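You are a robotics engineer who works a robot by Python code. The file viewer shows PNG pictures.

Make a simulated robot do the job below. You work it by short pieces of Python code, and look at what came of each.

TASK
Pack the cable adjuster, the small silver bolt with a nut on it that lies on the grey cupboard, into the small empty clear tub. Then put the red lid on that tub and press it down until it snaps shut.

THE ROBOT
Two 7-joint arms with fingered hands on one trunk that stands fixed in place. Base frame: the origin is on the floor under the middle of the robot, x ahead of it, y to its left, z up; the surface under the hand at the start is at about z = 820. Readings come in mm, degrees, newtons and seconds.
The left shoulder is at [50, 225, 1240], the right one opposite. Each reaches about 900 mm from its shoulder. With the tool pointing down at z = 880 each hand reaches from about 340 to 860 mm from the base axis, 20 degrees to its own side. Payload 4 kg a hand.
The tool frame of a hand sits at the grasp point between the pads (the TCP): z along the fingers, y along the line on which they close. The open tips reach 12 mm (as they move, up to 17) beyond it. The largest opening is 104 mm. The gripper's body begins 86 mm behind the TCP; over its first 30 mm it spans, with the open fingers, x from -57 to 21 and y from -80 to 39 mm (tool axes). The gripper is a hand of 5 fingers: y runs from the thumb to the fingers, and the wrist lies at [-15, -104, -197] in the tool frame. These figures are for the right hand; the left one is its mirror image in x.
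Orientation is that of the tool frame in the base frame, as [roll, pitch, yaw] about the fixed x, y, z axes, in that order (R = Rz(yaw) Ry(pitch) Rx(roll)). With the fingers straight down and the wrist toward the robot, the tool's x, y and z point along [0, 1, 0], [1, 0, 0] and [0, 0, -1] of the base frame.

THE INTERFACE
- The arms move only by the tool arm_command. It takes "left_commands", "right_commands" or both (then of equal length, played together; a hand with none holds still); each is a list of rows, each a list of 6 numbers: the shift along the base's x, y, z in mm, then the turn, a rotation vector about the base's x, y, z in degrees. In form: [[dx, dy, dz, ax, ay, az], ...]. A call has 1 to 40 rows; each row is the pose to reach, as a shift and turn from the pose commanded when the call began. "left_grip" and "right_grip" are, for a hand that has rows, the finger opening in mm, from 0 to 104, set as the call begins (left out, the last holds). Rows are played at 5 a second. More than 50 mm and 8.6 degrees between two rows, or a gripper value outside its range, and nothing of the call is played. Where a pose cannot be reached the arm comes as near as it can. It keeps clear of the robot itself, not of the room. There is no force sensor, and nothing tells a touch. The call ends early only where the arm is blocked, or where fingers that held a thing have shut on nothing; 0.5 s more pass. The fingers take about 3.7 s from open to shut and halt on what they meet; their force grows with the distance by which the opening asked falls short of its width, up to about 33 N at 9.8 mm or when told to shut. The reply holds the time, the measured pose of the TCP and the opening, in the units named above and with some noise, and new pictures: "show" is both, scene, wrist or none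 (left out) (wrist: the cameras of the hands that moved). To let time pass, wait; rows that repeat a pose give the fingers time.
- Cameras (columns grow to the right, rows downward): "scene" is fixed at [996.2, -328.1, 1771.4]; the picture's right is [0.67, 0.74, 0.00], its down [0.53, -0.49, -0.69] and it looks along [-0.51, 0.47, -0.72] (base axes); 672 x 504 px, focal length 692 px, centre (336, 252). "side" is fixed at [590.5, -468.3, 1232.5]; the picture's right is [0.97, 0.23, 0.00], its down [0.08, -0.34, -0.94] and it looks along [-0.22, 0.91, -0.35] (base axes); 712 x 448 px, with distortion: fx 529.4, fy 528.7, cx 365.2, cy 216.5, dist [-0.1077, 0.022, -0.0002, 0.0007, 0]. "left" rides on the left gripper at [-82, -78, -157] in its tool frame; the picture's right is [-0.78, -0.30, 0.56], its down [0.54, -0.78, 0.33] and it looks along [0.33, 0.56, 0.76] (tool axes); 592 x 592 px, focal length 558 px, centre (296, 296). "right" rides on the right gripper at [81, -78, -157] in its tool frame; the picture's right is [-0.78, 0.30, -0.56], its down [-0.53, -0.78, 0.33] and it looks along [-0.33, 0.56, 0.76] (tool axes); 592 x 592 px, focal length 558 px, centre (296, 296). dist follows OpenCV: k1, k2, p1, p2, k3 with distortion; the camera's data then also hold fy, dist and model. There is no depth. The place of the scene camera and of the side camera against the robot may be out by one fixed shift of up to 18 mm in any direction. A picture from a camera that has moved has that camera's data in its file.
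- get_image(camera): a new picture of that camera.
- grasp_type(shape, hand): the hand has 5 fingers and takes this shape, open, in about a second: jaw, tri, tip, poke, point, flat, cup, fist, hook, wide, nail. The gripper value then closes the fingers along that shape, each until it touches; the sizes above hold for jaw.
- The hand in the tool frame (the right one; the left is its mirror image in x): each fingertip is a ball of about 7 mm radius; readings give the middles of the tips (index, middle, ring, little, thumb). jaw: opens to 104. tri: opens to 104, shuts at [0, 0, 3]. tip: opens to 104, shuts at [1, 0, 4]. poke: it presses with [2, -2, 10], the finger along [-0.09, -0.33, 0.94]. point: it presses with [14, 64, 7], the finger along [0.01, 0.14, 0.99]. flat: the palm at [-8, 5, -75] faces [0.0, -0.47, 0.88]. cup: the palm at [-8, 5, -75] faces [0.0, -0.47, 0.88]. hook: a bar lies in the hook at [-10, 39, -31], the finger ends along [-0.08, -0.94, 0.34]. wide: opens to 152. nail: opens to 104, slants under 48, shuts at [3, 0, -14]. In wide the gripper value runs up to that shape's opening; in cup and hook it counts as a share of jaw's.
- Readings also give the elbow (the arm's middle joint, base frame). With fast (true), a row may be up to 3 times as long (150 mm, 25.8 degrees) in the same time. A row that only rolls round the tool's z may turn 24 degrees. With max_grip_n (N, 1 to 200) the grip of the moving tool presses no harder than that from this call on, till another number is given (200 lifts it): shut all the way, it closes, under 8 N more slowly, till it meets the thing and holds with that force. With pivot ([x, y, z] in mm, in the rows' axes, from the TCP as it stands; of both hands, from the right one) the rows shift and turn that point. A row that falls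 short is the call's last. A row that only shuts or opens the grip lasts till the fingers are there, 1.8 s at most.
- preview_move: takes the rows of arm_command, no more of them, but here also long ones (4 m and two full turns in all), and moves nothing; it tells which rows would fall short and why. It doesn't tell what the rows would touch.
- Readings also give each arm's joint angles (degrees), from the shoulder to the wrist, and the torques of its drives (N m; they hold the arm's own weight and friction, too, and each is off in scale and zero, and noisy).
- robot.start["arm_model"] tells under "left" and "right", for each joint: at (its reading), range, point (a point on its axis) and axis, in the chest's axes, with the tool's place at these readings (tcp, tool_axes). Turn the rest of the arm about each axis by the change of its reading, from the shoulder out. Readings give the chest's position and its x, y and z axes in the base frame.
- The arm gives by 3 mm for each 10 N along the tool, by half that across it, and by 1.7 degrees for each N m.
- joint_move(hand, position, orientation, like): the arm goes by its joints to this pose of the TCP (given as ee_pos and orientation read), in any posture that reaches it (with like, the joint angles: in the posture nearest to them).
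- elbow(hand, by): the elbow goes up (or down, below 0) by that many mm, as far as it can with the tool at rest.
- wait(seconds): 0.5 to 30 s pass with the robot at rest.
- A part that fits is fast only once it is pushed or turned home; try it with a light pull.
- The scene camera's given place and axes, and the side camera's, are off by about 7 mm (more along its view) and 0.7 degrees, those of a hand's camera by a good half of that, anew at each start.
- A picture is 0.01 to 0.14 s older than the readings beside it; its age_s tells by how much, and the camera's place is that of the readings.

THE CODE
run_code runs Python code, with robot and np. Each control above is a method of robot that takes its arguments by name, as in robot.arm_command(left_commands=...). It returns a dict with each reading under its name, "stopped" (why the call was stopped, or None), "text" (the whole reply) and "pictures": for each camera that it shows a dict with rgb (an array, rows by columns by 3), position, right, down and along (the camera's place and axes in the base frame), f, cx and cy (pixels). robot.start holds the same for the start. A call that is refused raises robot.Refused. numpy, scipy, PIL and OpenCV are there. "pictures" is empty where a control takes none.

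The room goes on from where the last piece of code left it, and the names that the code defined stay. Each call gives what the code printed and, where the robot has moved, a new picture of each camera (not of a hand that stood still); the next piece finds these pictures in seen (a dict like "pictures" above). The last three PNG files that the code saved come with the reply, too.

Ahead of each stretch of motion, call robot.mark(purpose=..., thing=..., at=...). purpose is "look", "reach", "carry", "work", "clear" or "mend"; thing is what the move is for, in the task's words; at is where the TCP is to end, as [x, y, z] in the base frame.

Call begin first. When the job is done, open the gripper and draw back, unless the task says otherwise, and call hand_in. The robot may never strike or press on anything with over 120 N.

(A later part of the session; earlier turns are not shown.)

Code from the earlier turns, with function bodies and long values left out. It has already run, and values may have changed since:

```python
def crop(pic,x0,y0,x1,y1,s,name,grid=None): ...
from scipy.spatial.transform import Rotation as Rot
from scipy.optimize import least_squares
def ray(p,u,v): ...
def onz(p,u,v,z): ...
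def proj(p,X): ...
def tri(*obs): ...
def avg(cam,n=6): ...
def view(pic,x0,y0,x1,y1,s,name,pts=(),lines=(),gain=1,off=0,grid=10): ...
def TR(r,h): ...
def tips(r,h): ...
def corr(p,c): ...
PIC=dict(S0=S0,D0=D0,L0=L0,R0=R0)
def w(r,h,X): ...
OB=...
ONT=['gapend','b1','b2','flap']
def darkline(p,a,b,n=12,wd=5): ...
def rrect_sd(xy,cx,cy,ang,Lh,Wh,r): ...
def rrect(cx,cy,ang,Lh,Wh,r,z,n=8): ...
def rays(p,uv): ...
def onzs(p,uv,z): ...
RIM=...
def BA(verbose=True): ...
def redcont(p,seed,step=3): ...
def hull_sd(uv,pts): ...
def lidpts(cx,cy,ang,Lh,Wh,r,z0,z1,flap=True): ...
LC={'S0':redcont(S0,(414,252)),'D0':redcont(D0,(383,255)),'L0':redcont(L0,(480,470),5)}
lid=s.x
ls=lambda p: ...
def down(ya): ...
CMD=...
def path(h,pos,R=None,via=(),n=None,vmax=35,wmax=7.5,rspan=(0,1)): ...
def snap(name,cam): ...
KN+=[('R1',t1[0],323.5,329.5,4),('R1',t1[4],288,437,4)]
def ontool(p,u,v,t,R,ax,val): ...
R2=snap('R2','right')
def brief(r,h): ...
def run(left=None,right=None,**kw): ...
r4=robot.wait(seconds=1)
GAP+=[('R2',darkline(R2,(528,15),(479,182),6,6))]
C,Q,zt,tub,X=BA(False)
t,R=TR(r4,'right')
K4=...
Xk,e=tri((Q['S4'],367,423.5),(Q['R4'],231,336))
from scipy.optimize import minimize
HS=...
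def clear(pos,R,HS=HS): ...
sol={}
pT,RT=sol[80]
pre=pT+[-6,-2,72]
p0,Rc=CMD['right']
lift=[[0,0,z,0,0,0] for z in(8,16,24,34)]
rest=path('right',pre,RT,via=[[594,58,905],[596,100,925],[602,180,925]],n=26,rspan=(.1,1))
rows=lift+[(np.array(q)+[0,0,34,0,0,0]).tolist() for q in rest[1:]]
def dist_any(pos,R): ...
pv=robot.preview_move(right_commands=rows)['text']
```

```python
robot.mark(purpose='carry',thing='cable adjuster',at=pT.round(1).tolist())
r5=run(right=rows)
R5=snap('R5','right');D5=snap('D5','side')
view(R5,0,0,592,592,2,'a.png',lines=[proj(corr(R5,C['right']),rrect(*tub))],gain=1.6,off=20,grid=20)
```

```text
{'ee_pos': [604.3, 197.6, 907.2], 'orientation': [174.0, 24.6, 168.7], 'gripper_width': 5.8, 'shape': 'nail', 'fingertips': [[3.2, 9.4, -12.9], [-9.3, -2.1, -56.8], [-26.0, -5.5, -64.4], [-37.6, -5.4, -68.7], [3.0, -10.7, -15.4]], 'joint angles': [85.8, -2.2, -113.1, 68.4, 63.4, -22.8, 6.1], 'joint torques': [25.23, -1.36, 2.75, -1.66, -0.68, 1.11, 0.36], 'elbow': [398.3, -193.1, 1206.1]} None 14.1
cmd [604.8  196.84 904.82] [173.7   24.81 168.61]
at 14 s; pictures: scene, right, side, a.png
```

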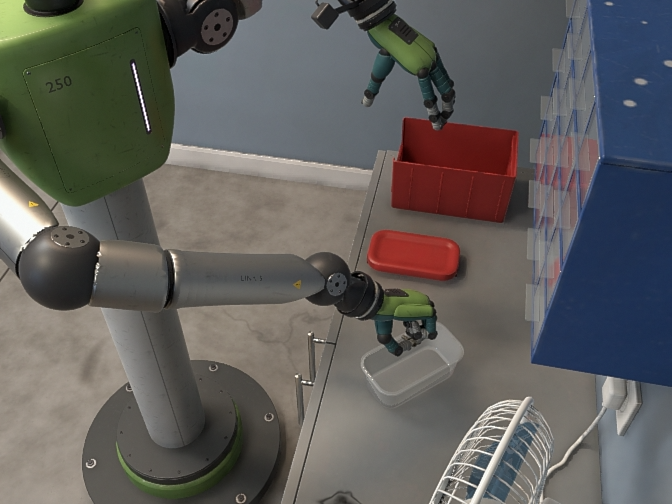

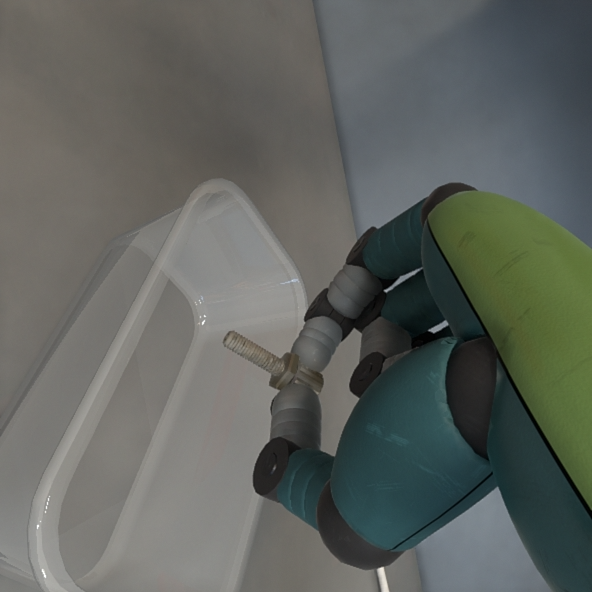

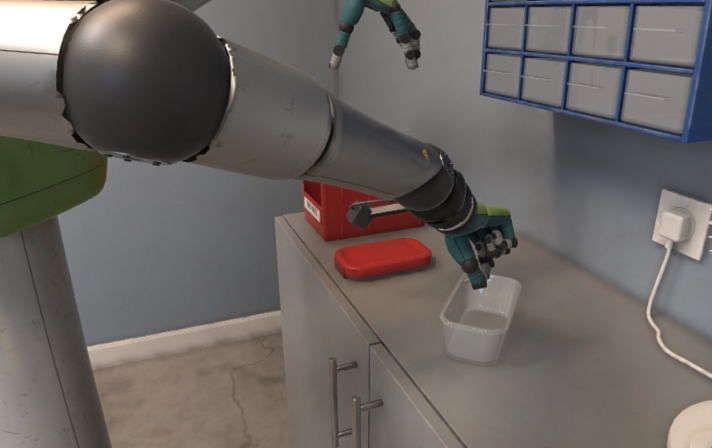

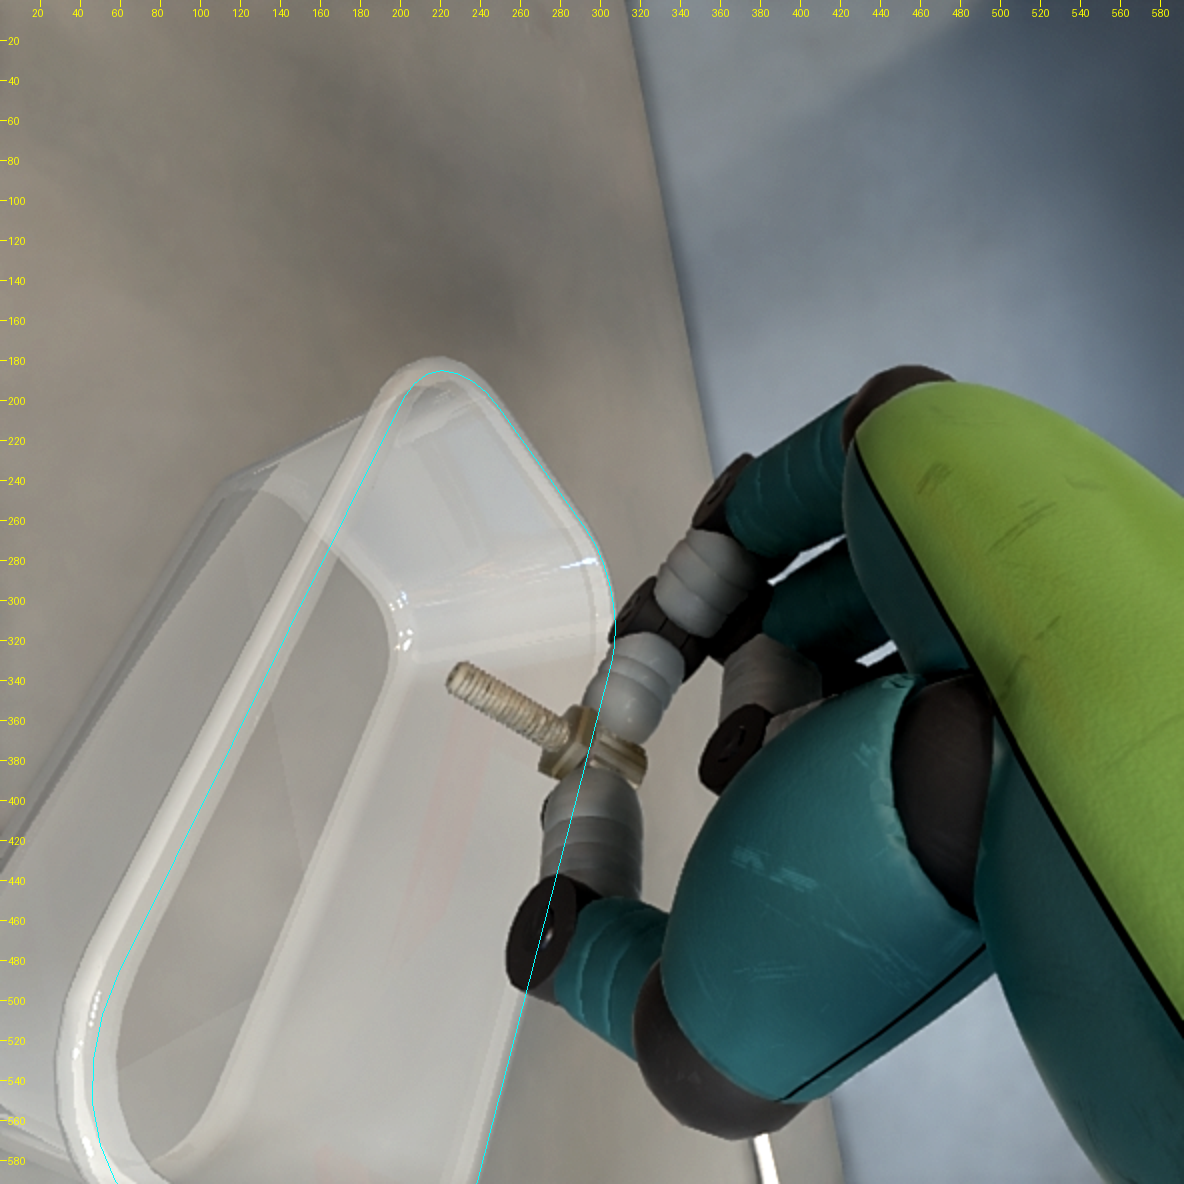

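```python
rows=path('right',pT+[0,0,-3],vmax=16)
print(clear(pT+[0,0,-3],RT)[0].min(),len(rows))
robot.mark(purpose='carry',thing='cable adjuster',at=(pT+[0,0,-3]).round(1).tolist())
r6=run(right=rows)
R6=snap('R6','right');D6=snap('D6','side');S6=snap('S6','scene')
view(D6,420,245,545,375,7,'a.png',gain=1.7)
view(S6,345,305,475,415,7,'b.png',gain=1.7)
```

```text
3.318866068502169 7
{'ee_pos': [610.4, 198.4, 830.4], 'orientation': [173.7, 24.5, 168.5], 'gripper_width': 5.7, 'shape': 'nail', 'fingertips': [[3.8, 8.4, -12.8], [-9.3, -2.1, -56.8], [-26.0, -5.5, -64.4], [-37.6, -5.4, -68.7], [2.7, -12.1, -15.6]], 'joint angles': [67.7, -2.9, -97.5, 57.9, 57.0, -26.3, -11.8], 'joint torques': [24.36, -3.24, 2.22, 0.16, -0.46, 1.43, 0.33], 'elbow': [370.3, -190.1, 1105.3]} None 15.9
cmd [610.8  198.84 829.82] [173.7   24.81 168.61]
at 16 s; pictures: scene, right, side, a.png, b.png
```

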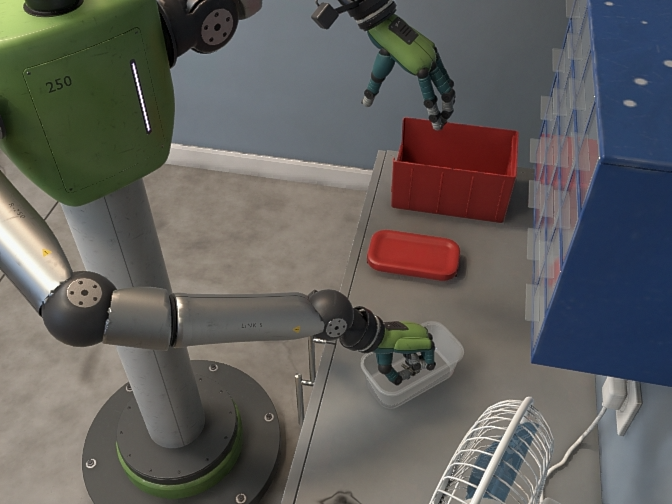

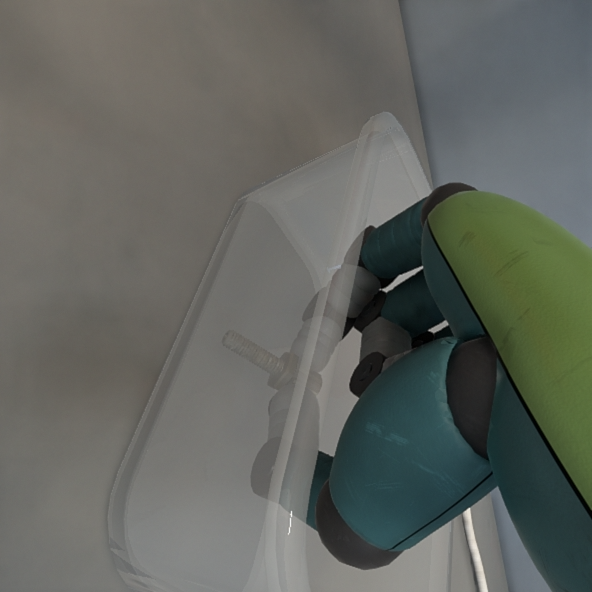

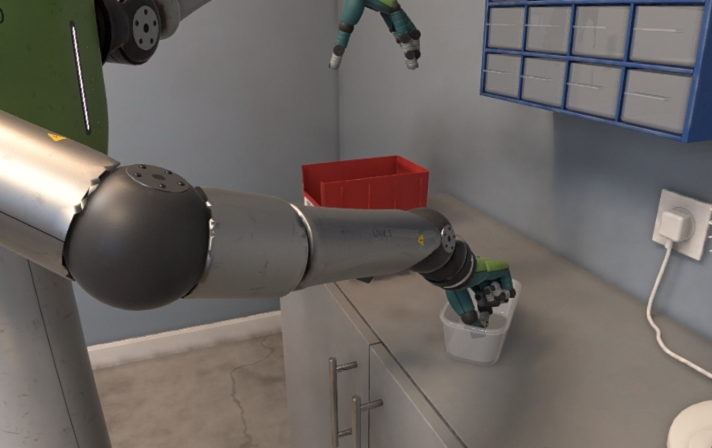

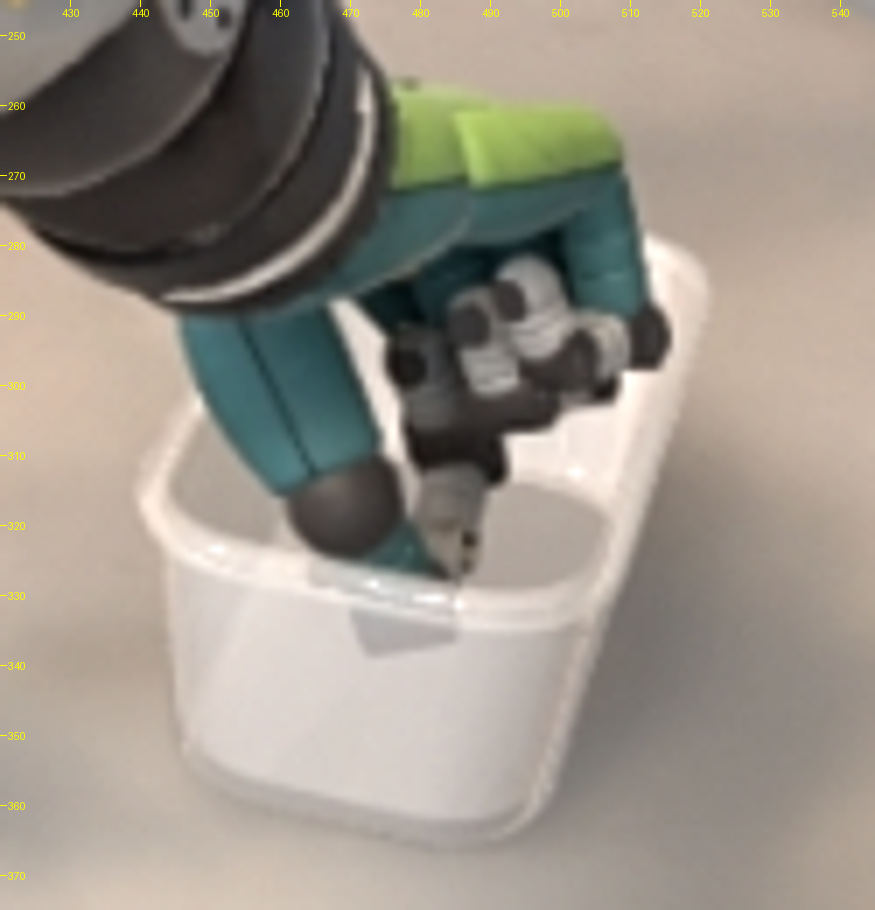

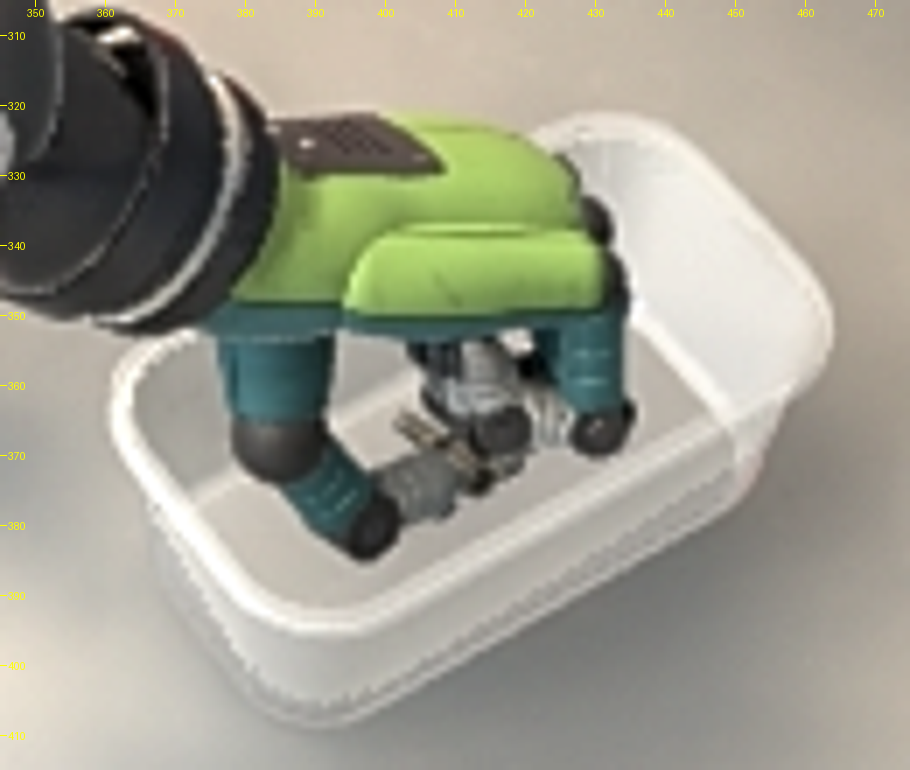

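```python
robot.mark(purpose='clear',thing='cable adjuster',at=CMD['right'][0].round(1).tolist())
r7=run(right=[[0,0,0,0,0,0]],right_grip=22)
p=robot.get_image(camera='scene')['pictures']['scene'];view(p,345,305,475,415,7,'b.png',gain=1.7)
```

```text
{'ee_pos': [610.5, 198.4, 830.7], 'orientation': [173.7, 24.5, 168.5], 'gripper_width': 22.6, 'shape': 'nail', 'fingertips': [[3.1, 18.4, -13.8], [-9.2, -3.8, -48.1], [-25.0, -4.4, -57.8], [-37.4, -7.5, -63.4], [1.9, -19.9, -15.7]], 'joint angles': [67.8, -2.9, -97.6, 57.9, 56.9, -26.2, -11.7], 'joint torques': [24.53, -2.9, 2.27, -0.01, -0.45, 1.3, 0.28], 'elbow': [372.3, -187.7, 1104.4]} None 17.3
cmd [610.8  198.84 829.82] [173.7   24.81 168.61]
at 17 s; pictures: scene, right, side, b.png
```

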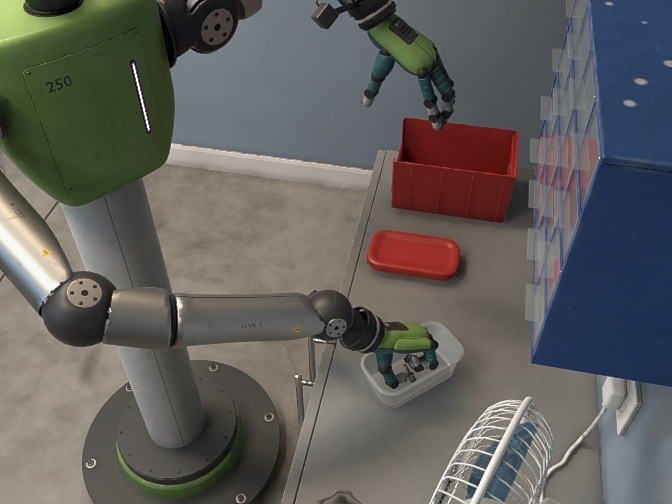

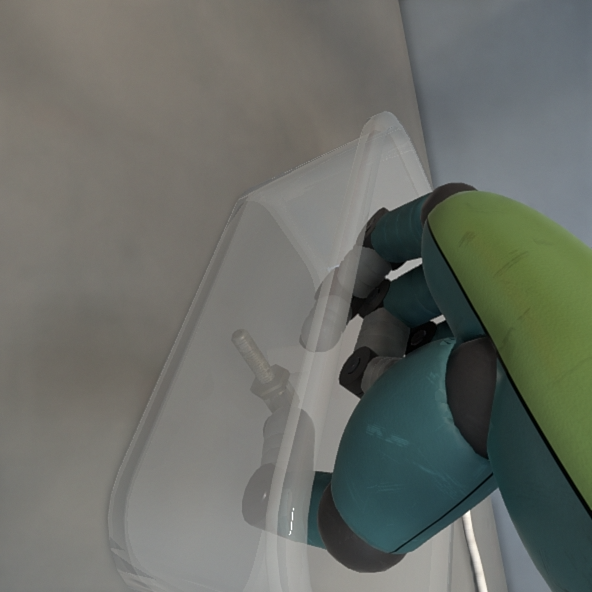

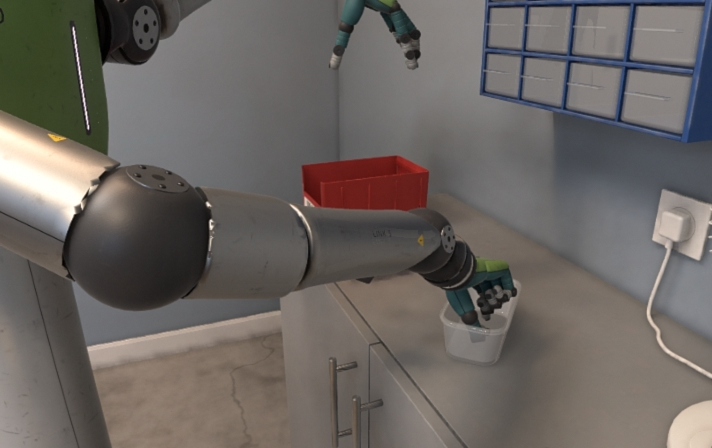

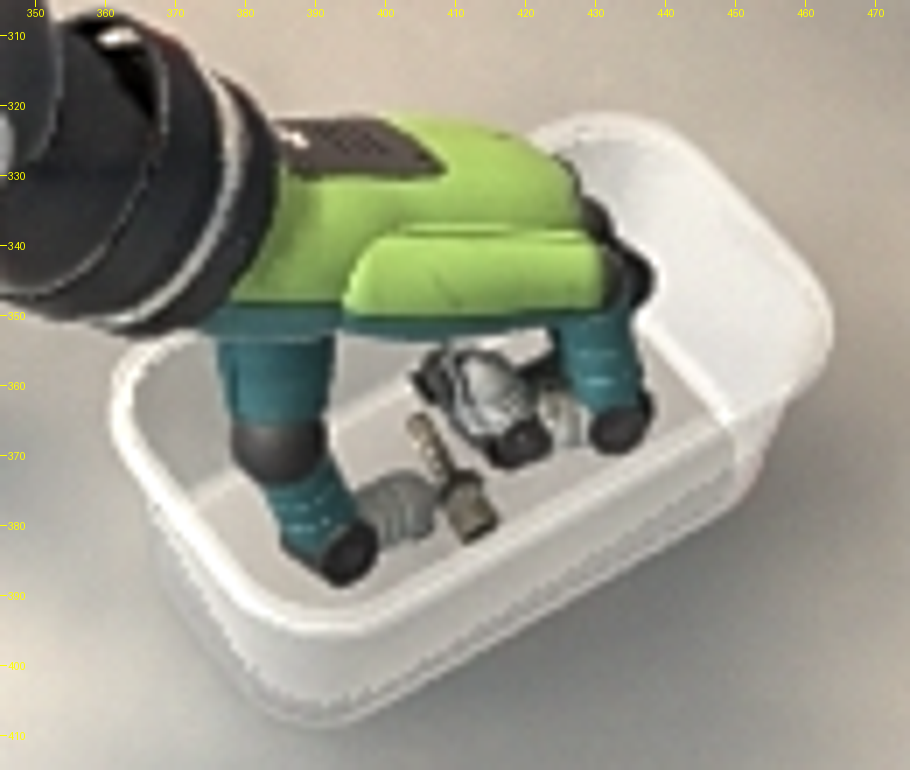

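```python
RIM.append(('R5',np.array([(92,1140),(86,1060),(108,975),(200,800),(300,610),(385,425),(440,372),(485,392),(540,470),(590,545),(606,610),(505,1030),(470,1170)])/2))
C,Q,zt,tub,X=BA(False);print(C,zt,tub)
s=least_squares(lambda x:np.concatenate([hull_sd(uv,proj(Q[a],lidpts(*x))) for a,uv in LC.items()]),lid,loss='soft_l1');lid=s.x;print(lid,np.abs(s.fun).mean())
def camat(h,pos,R):
    sg=1 if h=='right' else -1
    return dict(position=np.array(pos)+R.apply([81*sg,-78,-157]),right=R.apply([-.78,.30*sg,-.56*sg]),down=R.apply([-.53*sg,-.78,.33]),along=R.apply([-.33*sg,.56,.76]),f=557.5,cx=296,cy=296)
for pos,dy in(([510,30,890],0),([510,30,890],-15),([515,30,890],-20)):
    Rr=Rot.from_euler('z',dy,degrees=True)*RT
    c=camat('right',pos,Rr);print(pos,dy,c['position'],proj(c,rrect(*tub[:6],895,3))[[1,4,7,10]].round().tolist())
Rpark=Rot.from_euler('z',-15,degrees=True)*RT
rr_=path('right',[512,30,895],Rpark,via=[[606,197,900],[604,196,950],[570,130,950]],n=16,rspan=(.5,1))
ll_=path('left',[413,396,890],down(-53.9),via=[[413,396,1020]],n=16,rspan=(0,.95))
p0,Rc=CMD['right']
for q in rr_:
    pp,RR=p0+q[:3],Rot.from_rotvec(q[3:],degrees=True)*Rc
    print(np.round(pp,1),round(dist_any(pp,RR),1),round(clear(pp,RR)[0].min(),1))
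print(robot.preview_move(right_commands=rr_,left_commands=ll_)['text'])
d=np.array([413,396,840])-CMD['left'][0];e=np.array([598,197,880])-CMD['left'][0]
print(robot.preview_move(left_commands=[[*d,0,0,-74.6],[*(d+[0,0,100]),0,0,-74.6]])['text'])
```

```text
{'scene': array([ 2.09, -8.69, -1.22,  0.45, -0.08, -0.58]), 'side': array([ 1.58, -6.43,  7.91,  0.04, -0.03, -0.24]), 'left': array([-6.78,  2.66,  2.98, -0.38, -0.65,  0.04]), 'right': array([ 1.62,  3.4 , -1.32,  0.26, -0.13,  0.22])} 819.7632880997728 [598.28 201.42  80.59  78.85  41.66  23.02 878.62]
[417.6  398.96  36.27  83.91  48.58  27.9  828.96 846.48] 0.2189212168143156
[510, 30, 890] 0 [358.54 -36.15 989.89] [[405.0, 70.0], [376.0, 221.0], [423.0, 309.0], [439.0, 154.0]]
[510, 30, 890] -15 [346.58   5.31 989.89] [[364.0, -31.0], [352.0, 171.0], [407.0, 244.0], [408.0, 58.0]]
[515, 30, 890] -20 [350.05  19.64 989.89] [[343.0, -75.0], [337.0, 151.0], [397.0, 221.0], [392.0, 20.0]]
[610.2 198.6 838.1] -12.0 6.1
[609.4 198.3 850. ] -11.0 6.4
[608.4 197.8 865.3] -11.0 6.9
[607.  197.  883.7] -3.5 8.3
[605.1 195.  904.5] 15.7 19.8
[601.1 189.  926.3] 37.5 39.1
[592.2 172.7 941.5] 52.7 53.3
[580.4 150.8 944. ] 55.2 55.7
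[568.5 129.  939.7] 52.9 51.4
[557.  108.5 932.8] 55.4 44.5
[546.3  89.6 925. ] 51.2 36.7
[536.6  72.7 917.2] 49.0 28.8
[528.2  58.  909.9] 51.7 21.6
[521.2  45.9 903.6] 57.2 15.3
[515.8  36.5 898.6] 63.2 10.2
[512.  30. 895.] 68.2 6.7
every row is in reach
left fingertips at the last pose, as now bent (base frame): [[443.0, 344.0, 887.0], [457.0, 354.0, 886.0], [472.0, 363.0, 890.0], [482.0, 374.0, 909.0], [379.0, 442.0, 888.0]]
right fingertips at the last pose, as now bent (base frame): [[511.0, 50.0, 909.0], [498.0, 27.0, 942.0], [506.0, 21.0, 958.0], [513.0, 15.0, 968.0], [496.0, 15.0, 907.0]]
every row is in reach
left fingertips at the last pose, as now bent (base frame): [[443.0, 344.0, 937.0], [457.0, 354.0, 936.0], [472.0, 363.0, 940.0], [482.0, 374.0, 959.0], [379.0, 442.0, 938.0]]
at 17 s; pictures: scene, side
```

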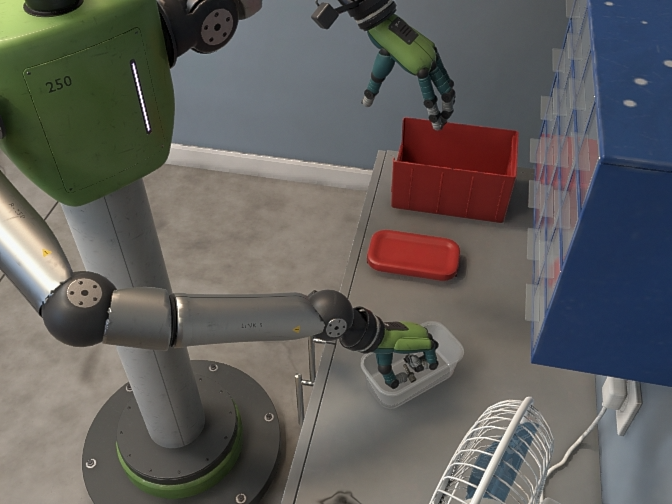

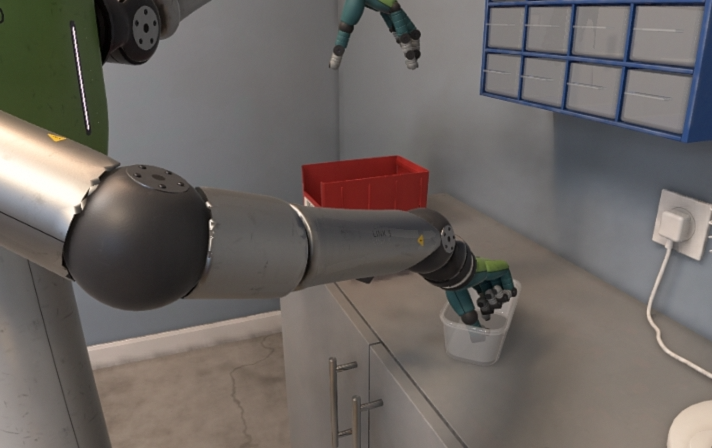

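```python
for pos,Rr in(([520,-20,1020],RT),([520,-20,1000],down(70)*Rot.from_rotvec([-6,-15,0],degrees=True)),([520,-10,940],down(65)*Rot.from_rotvec([-15,-5,0],degrees=True)),([520,-10,930],down(55)*Rot.from_rotvec([-20,-5,0],degrees=True)),([520,-10,960],down(55)*Rot.from_rotvec([-15,-15,0],degrees=True))):
    c=camat('right',pos,Rr);print(pos,c['position'],proj(c,rrect(*tub[:6],895,3))[[1,4,7,10]].round().tolist(), 'side',proj(Q['D0'],Rr.apply(HS[:,:3])+pos).max(0),(Rr*RT.inv()).magnitude()*57.3)
```

```text
[520, -20, 1020] [ 368.54  -86.15 1119.89] [[246.0, 77.0], [184.0, 195.0], [242.0, 267.0], [288.0, 147.0]] side [431.34 277.19] 0.0
[520, -20, 1000] [ 377.66  -66.84 1121.81] [[238.0, 37.0], [197.0, 179.0], [273.0, 239.0], [297.0, 100.0]] side [441.63 294.25] 13.655008294097039
[520, -10, 940] [ 386.8   -74.79 1063.92] [[232.0, 47.0], [231.0, 185.0], [321.0, 238.0], [304.0, 102.0]] side [443.15 351.79] 24.643846670536497
[520, -10, 930] [ 371.78  -59.67 1043.39] [[159.0, 19.0], [189.0, 169.0], [282.0, 214.0], [238.0, 73.0]] side [435.73 360.62] 31.6385401139205
[520, -10, 960] [ 360.47  -35.98 1065.68] [[150.0, -18.0], [160.0, 158.0], [248.0, 209.0], [226.0, 48.0]] side [432.5  329.85] 26.033451143132616
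at 17 s; pictures: none, as the robot has not moved
```

```python
rr_=path('right',[520,-20,1005],RT,via=[[606,197,900],[604,196,950],[575,130,975]],n=16)
ll_=path('left',[412,395,885],down(-53.8),via=[[412,395,1020]],n=16,rspan=(0,.95))
p0,Rc=CMD['right']
print([round(clear(p0+q[:3],Rc)[0].min(),1) for q in rr_])
pv=robot.preview_move(right_commands=rr_,left_commands=ll_)['text'];print(pv)
if 'every row' in pv:
    robot.mark(purpose='reach',thing='red lid',at=[412,395,841])
    r=robot.grasp_type(shape='wide',hand='left');brief(r,'left')
    r8=run(left=ll_,right=rr_,left_grip=116)
```

```text
[np.float64(6.1), np.float64(6.6), np.float64(7.1), np.float64(12.0), np.float64(30.1), np.float64(52.5), np.float64(69.0), np.float64(79.6), np.float64(87.5), np.float64(94.1), np.float64(99.8), np.float64(104.7), np.float64(108.9), np.float64(112.3), np.float64(114.9), np.float64(116.7)]
every row is in reach
left fingertips at the last pose, as now bent (base frame): [[442.0, 343.0, 882.0], [456.0, 353.0, 881.0], [471.0, 362.0, 885.0], [481.0, 373.0, 904.0], [378.0, 441.0, 883.0]]
right fingertips at the last pose, as now bent (base frame): [[514.0, -1.0, 1019.0], [507.0, -26.0, 1052.0], [517.0, -31.0, 1068.0], [525.0, -34.0, 1078.0], [509.0, -38.0, 1017.0]]
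{'ee_pos': [409.8, 341.3, 1180.0], 'orientation': [179.9, 0.1, 110.7], 'gripper_width': 148.1, 'shape': 'wide', 'fingertips': [[-5.3, 81.5, -13.1], [10.8, 79.9, -11.0], [27.6, 81.9, -14.7], [43.1, 74.4, -32.9], [1.5, -83.2, -13.8]], 'joint angles': [-5.4, 108.0, 27.1, 133.5, 82.5, -79.9, 72.4], 'joint torques': [7.0, 10.7, 5.13, -2.76, -0.71, 0.22, 0.01], 'elbow': [82.1, 556.1, 1353.0]} None 18.2
{'ee_pos': [413.6, 394.2, 884.7], 'orientation': [179.9, 0.1, 36.2], 'gripper_width': 115.6, 'shape': 'wide', 'fingertips': [[-6.0, 63.5, -0.8], [11.0, 64.8, 1.7], [27.6, 66.4, -3.7], [42.5, 60.0, -21.0], [0.0, -66.2, -1.2]], 'joint angles': [-11.1, 59.6, 8.6, 106.8, 87.0, -68.4, -47.8], 'joint torques': [6.17, 12.55, 6.4, 4.66, 0.53, 0.51, 0.09], 'elbow': [35.4, 530.2, 1062.4]} None 21.9
cmd [412. 395. 885.] [180.   -0.   36.2]
{'ee_pos': [519.6, -18.2, 1005.6], 'orientation': [173.6, 24.6, 168.5], 'gripper_width': 22.6, 'shape': 'nail', 'fingertips': [[3.1, 18.4, -13.8], [-9.2, -3.8, -48.1], [-25.0, -7.1, -54.7], [-35.2, -8.3, -62.8], [1.9, -19.9, -15.7]], 'joint angles': [77.9, 41.3, -86.2, 115.1, 59.9, -44.8, -6.5], 'joint torques': [20.95, -0.53, 3.41, -0.5, -0.53, 1.19, 0.27], 'elbow': [322.5, -440.6, 1181.4]} None 21.9
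cmd [ 520.  -20. 1005.] [173.7   24.81 168.61]
at 22 s; pictures: scene, right, left, side
```

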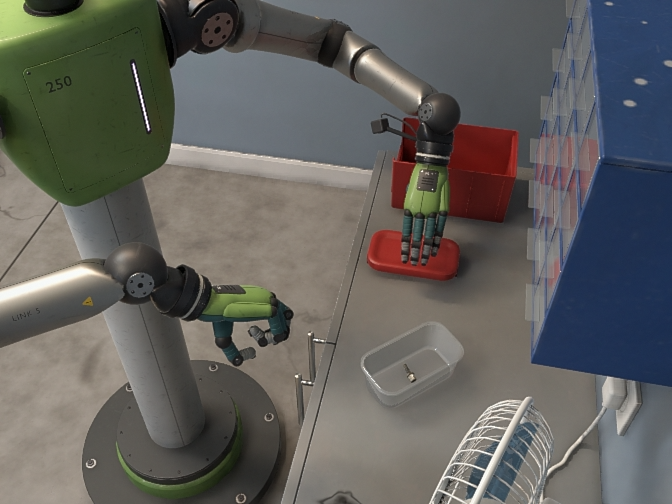

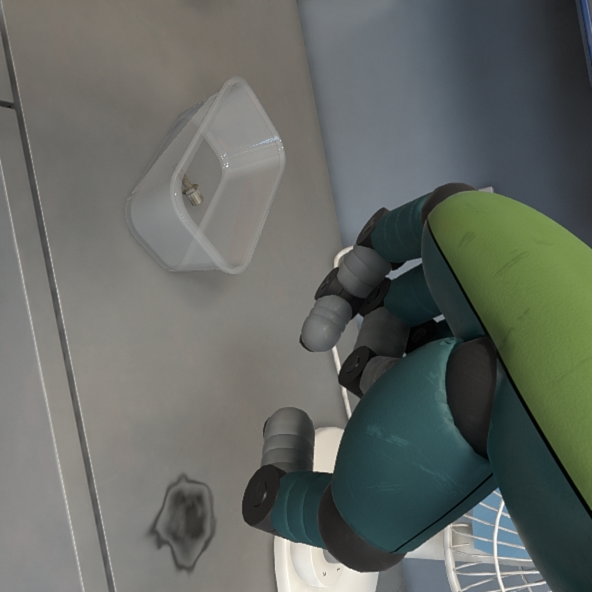

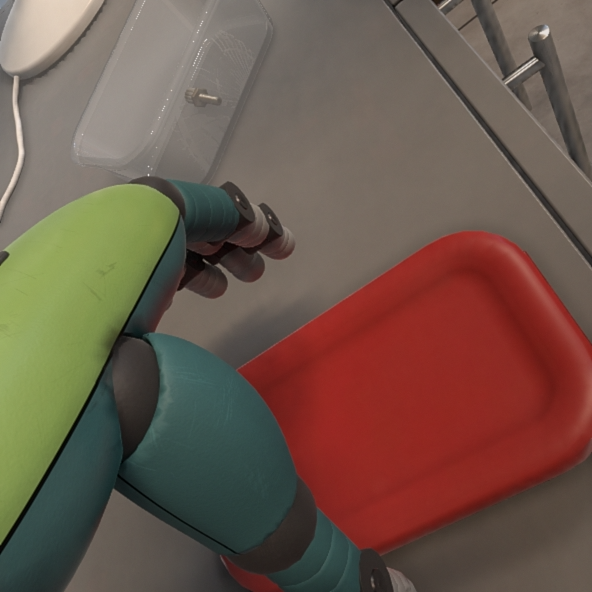

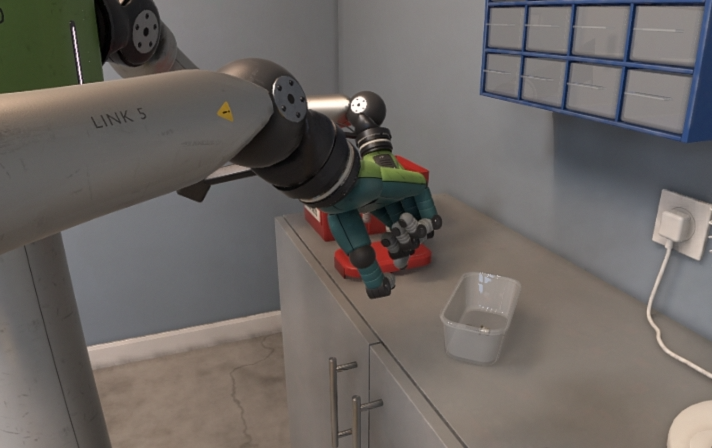

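```python
L8=snap('L8','left');R8=snap('R8','right');S8=snap('S8','scene');D8=snap('D8','side')
q=corr(L8,C['left'])
view(L8,0,0,592,592,2,'a.png',proj(q,np.r_[tips(r8,'left'),[X['handle'],X['flap']]]),lines=ls(q)+[proj(q,rrect(*tub))],gain=1.6,off=10,grid=20)
view(R8,110,65,300,285,5,'b.png',lines=[proj(corr(R8,C['right']),rrect(*tub))],gain=3,off=80)
view(L8,60,0,290,200,5,'c.png',lines=[proj(q,rrect(*tub))],gain=3,off=70)
print(L8['position'],R8['position'],seen['left']['position'],seen['right']['position'])
```

```text
[ 301.   408.6 1041.5] [ 369.1  -84.5 1107.7] [ 301.   408.6 1041.5] [ 369.1  -84.5 1107.7]
at 22 s; pictures: a.png, b.png, c.png
```

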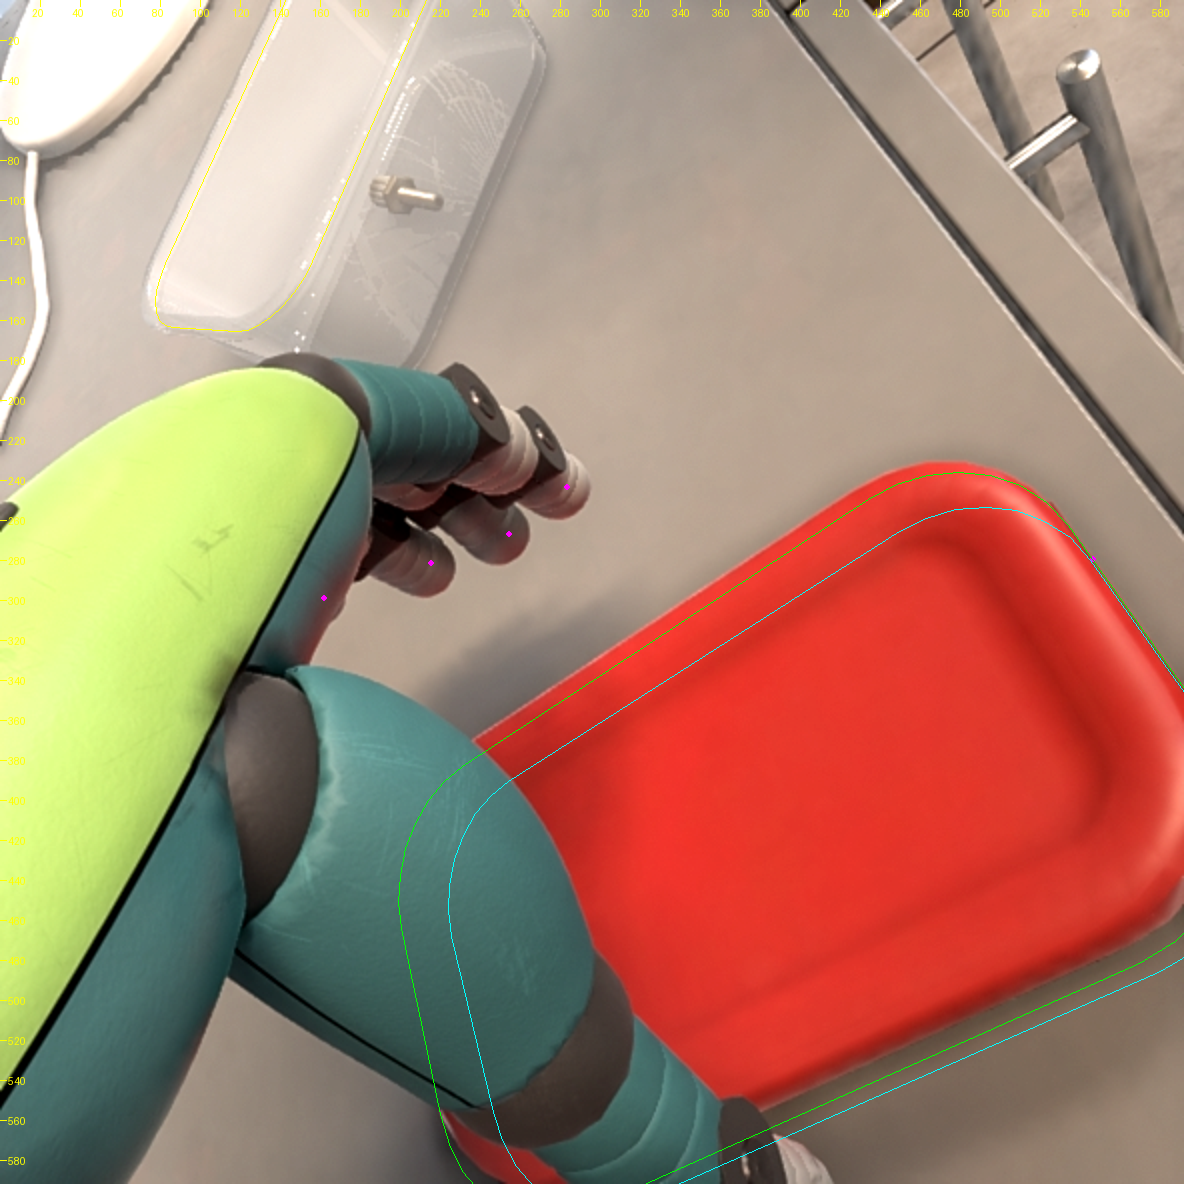

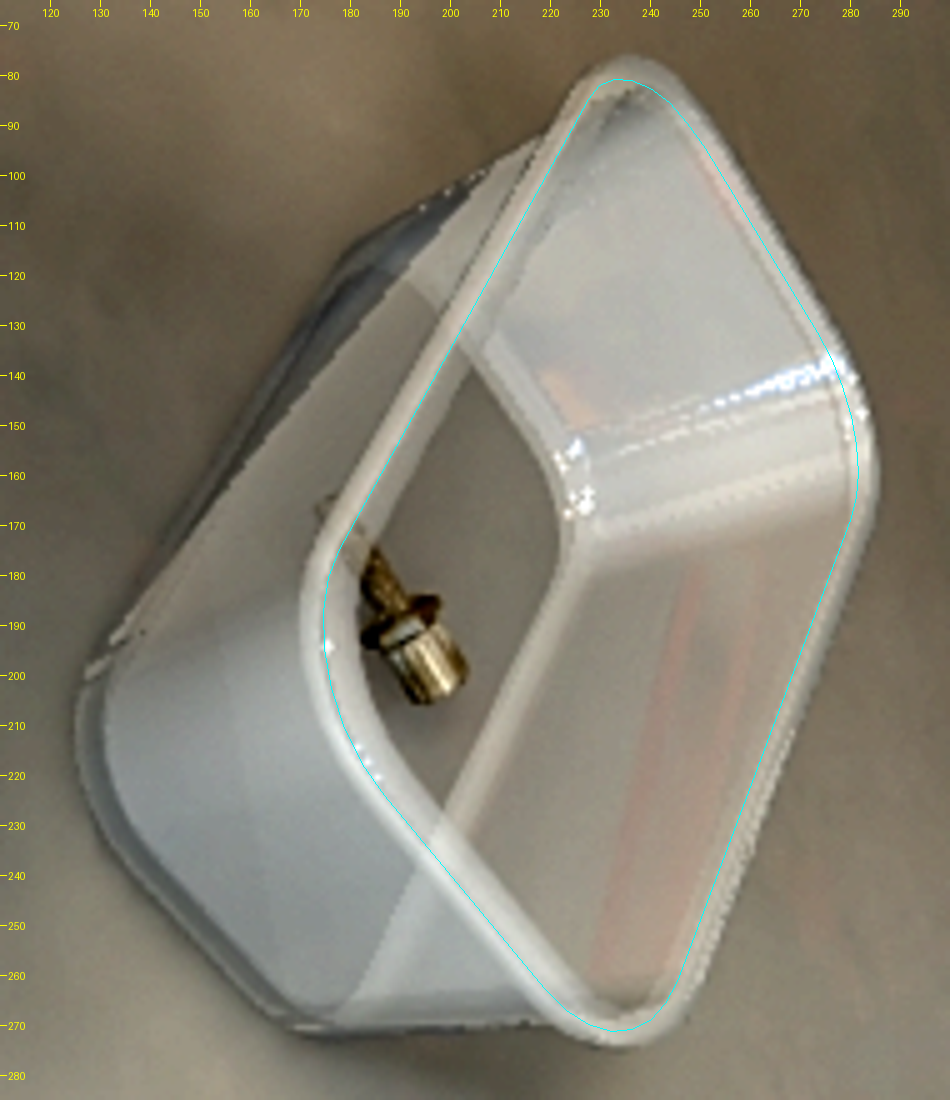

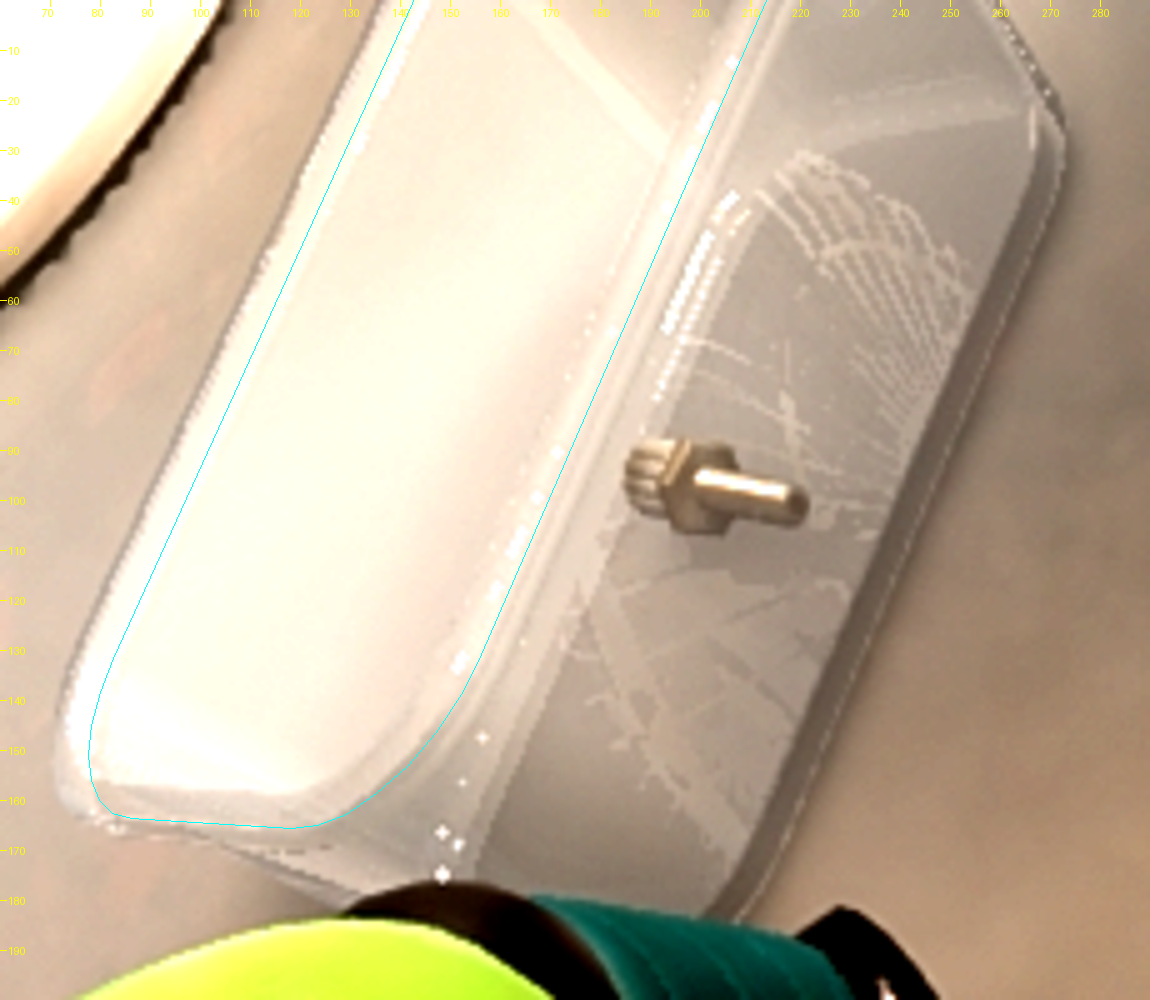

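```python
t8=tips(r8,'left')
KN+=[('L8',t8[0],279,242.5,3.5),('L8',t8[1],248.5,266,3.5),('L8',t8[2],211.5,282.5,3.5)]
OB['tip2']=[('L8',219,100.5),('S8',404.6,365),('R8',175.5,165.5)]
OB['head2']=[('L8',190.5,94.7),('S8',413.5,380.5),('R8',198,200.5)]
OB['split']=[('L8',391,5.5),('R8',17.5,107.5),('D8',381.3,342)]
GAP+=[('L8',darkline(L8,(402,20),(585,254),8,10)),('R8',darkline(R8,(22,130),(110,580),8,8))]
RIM.append(('R8',np.array([(325,645),(335,555),(450,350),(545,165),(590,92),(628,76),(675,98),(770,245),(840,365),(860,460),(830,585),(760,775),(700,945),(660,1015),(620,1030),(570,1010),(450,870),(365,765)])/5+[110,65]))
RIM.append(('L8',np.array([(395,15),(290,255),(180,500),(85,710),(80,775),(120,812),(290,822),(380,785),(450,690),(545,495),(640,280),(735,60)])/5+[60,0]))
c=redcont(L8,(450,400),10)
LC['L8']=c[((c[:,0]>400)|((c[:,1]<365)&(c[:,0]>248))|((c[:,0]<242)&(c[:,1]>570)))&(c[:,0]<586)]
def lidpts(cx,cy,ang,Lh,Wh,r,z0,z1,e=3.5,flap=True):
    P=[rrect(cx,cy,ang,Lh,Wh,r,z0)]+[rrect(cx,cy,ang,Lh-e*(1-np.cos(a)),Wh-e*(1-np.cos(a)),r-e*(1-np.cos(a)),z1-e*(1-np.sin(a))) for a in np.radians([0,30,60,90])]
    if flap:P.append(rrect(cx,cy,ang,Lh+1,25,.1,z0-6,2))
    return np.concatenate(P)
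def BA2():
    names=list(OB);cams=['scene','side','left','right'];hp=[k for k in PIC if k[0] in 'LR']
    x0=np.r_[np.concatenate([C[c] for c in cams]),zt,80,126,tub,lid[:8],3.5,np.zeros(6*len(hp)),np.concatenate([tri(*[(corr(PIC[a],C[PIC[a]['cam']]),u,v) for a,u,v in OB[n]])[0] for n in names])]
    def f(x,rep=False):
        C={c:x[6*i:6*i+6] for i,c in enumerate(cams)};E=dict(zip(hp,x[43:43+6*len(hp)].reshape(-1,6)))
        Q={k:corr(p,C[p['cam']]+E.get(k,0)) for k,p in PIC.items()}
        zt,gy,ga=x[24:27];tub=x[27:34];lid=x[34:43];X=dict(zip(names,x[43+6*len(hp):].reshape(-1,3)));r={}
        r['prior']=np.r_[C['scene']/[10,10,12,.6,.6,.6],C['side']/[10,10,12,.6,.6,.6],C['left']/[4,4,4,.4,.4,.4],C['right']/[4,4,4,.4,.4,.4],(zt-820.3)/.7,(lid[8]-3.5)/2]
        r['E']=np.concatenate([e/[.3,.3,.3,.05,.05,.05] for e in E.values()])
        r['kn']=np.concatenate([(proj(Q[a],Xk)[0]-[u,v])/s for a,Xk,u,v,s in KN])
        for n in names:r[n]=np.concatenate([(proj(Q[a],X[n])[0]-[u,v])/(.7 if a[0] in 'SD' else 1.2) for a,u,v in OB[n]])
        r['ont']=np.array([X[n][2]-zt for n in ONT])/1.
        for i,(a,uv) in enumerate(GAP):r['gap%d'%i+a]=(onzs(Q[a],uv,zt-.3)[:,:2]-[520,gy])@[-np.sin(np.radians(ga)),np.cos(np.radians(ga))]/1.
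        for i,(a,uv) in enumerate(RIM):r['rim'+a]=rrect_sd(onzs(Q[a],uv,tub[6])[:,:2],*tub[:6])/(1.2 if a[0] in 'SD' else .8)
        for a,uv in LC.items():r['lid'+a]=hull_sd(uv,proj(Q[a],lidpts(*lid)))/(1 if a[0] in 'SD' else 1.5)
        if rep:return C,Q,zt,tub,lid,X,r
        return np.concatenate(list(r.values()))
    s=least_squares(f,x0,loss='soft_l1',f_scale=1.5,max_nfev=15);o=f(s.x,True)
    sd=np.sqrt(np.diag(np.linalg.pinv(s.jac.T@s.jac)))
    print(o[0],o[2],'\ntub',o[3],sd[27:34],'\nlid',o[4],sd[34:43]);print({k:round(float(np.sqrt((v**2).mean())),2) for k,v in o[6].items()})
    return o[:6]
C,Q,zt,tub,lid,X=BA2()
view(L8,0,0,592,592,2,'a.png',LC['L8'],lines=ls(Q['L8'])+[proj(Q['L8'],rrect(*tub))],gain=1.6,off=10,grid=20)
```

```text
{'scene': array([ 2.3 , -8.93, -1.2 ,  0.43, -0.1 , -0.56]), 'side': array([ 1.48, -6.23,  7.93,  0.07, -0.02, -0.23]), 'left': array([-6.17,  4.13,  0.79, -0.16, -0.49, -0.15]), 'right': array([ 2.01,  2.7 , -2.21,  0.08, -0.17,  0.28])} 819.6968828061072 
tub [598.3  201.27  80.67  79.    41.99  23.2  878.72] [0.36 0.35 0.23 0.27 0.2  0.71 0.51] 
lid [418.24 396.02  36.18  83.79  48.26  28.04 830.8  847.74   2.53] [0.59 0.57 0.2  0.26 0.25 0.58 0.68 1.05 1.58]
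{'prior': 0.66, 'E': 0.55, 'kn': 0.55, 'door': 0.2, 'gapend': 0.24, 'b1': 0.4, 'b2': 0.38, 'b3': 0.34, 'b4': 0.74, 'b5': 0.2, 'b6': 0.37, 'flap': 0.81, 'handle': 0.28, 'tip': 0.95, 'head': 0.46, 'cabf': 0.65, 'cabn': 0.23, 'tip2': 0.16, 'head2': 0.28, 'split': 0.34, 'ont': 2.02, 'gap0S0': 0.25, 'gap1S0': 0.16, 'gap2D0': 0.41, 'gap3R0': 0.23, 'gap4L0': 0.85, 'gap5R1': 0.44, 'gap6R1': 1.03, 'gap7R1': 0.49, 'gap8R2': 0.85, 'gap9L8': 0.38, 'gap10R8': 0.2, 'rimS0': 0.38, 'rimD0': 0.55, 'rimR1': 0.49, 'rimR2': 0.23, 'rimR5': 0.79, 'rimR8': 0.51, 'rimL8': 0.83, 'lidS0': 0.27, 'lidD0': 0.35, 'lidL0': 0.26, 'lidL8': 0.26}
at 22 s; pictures: a.png
```

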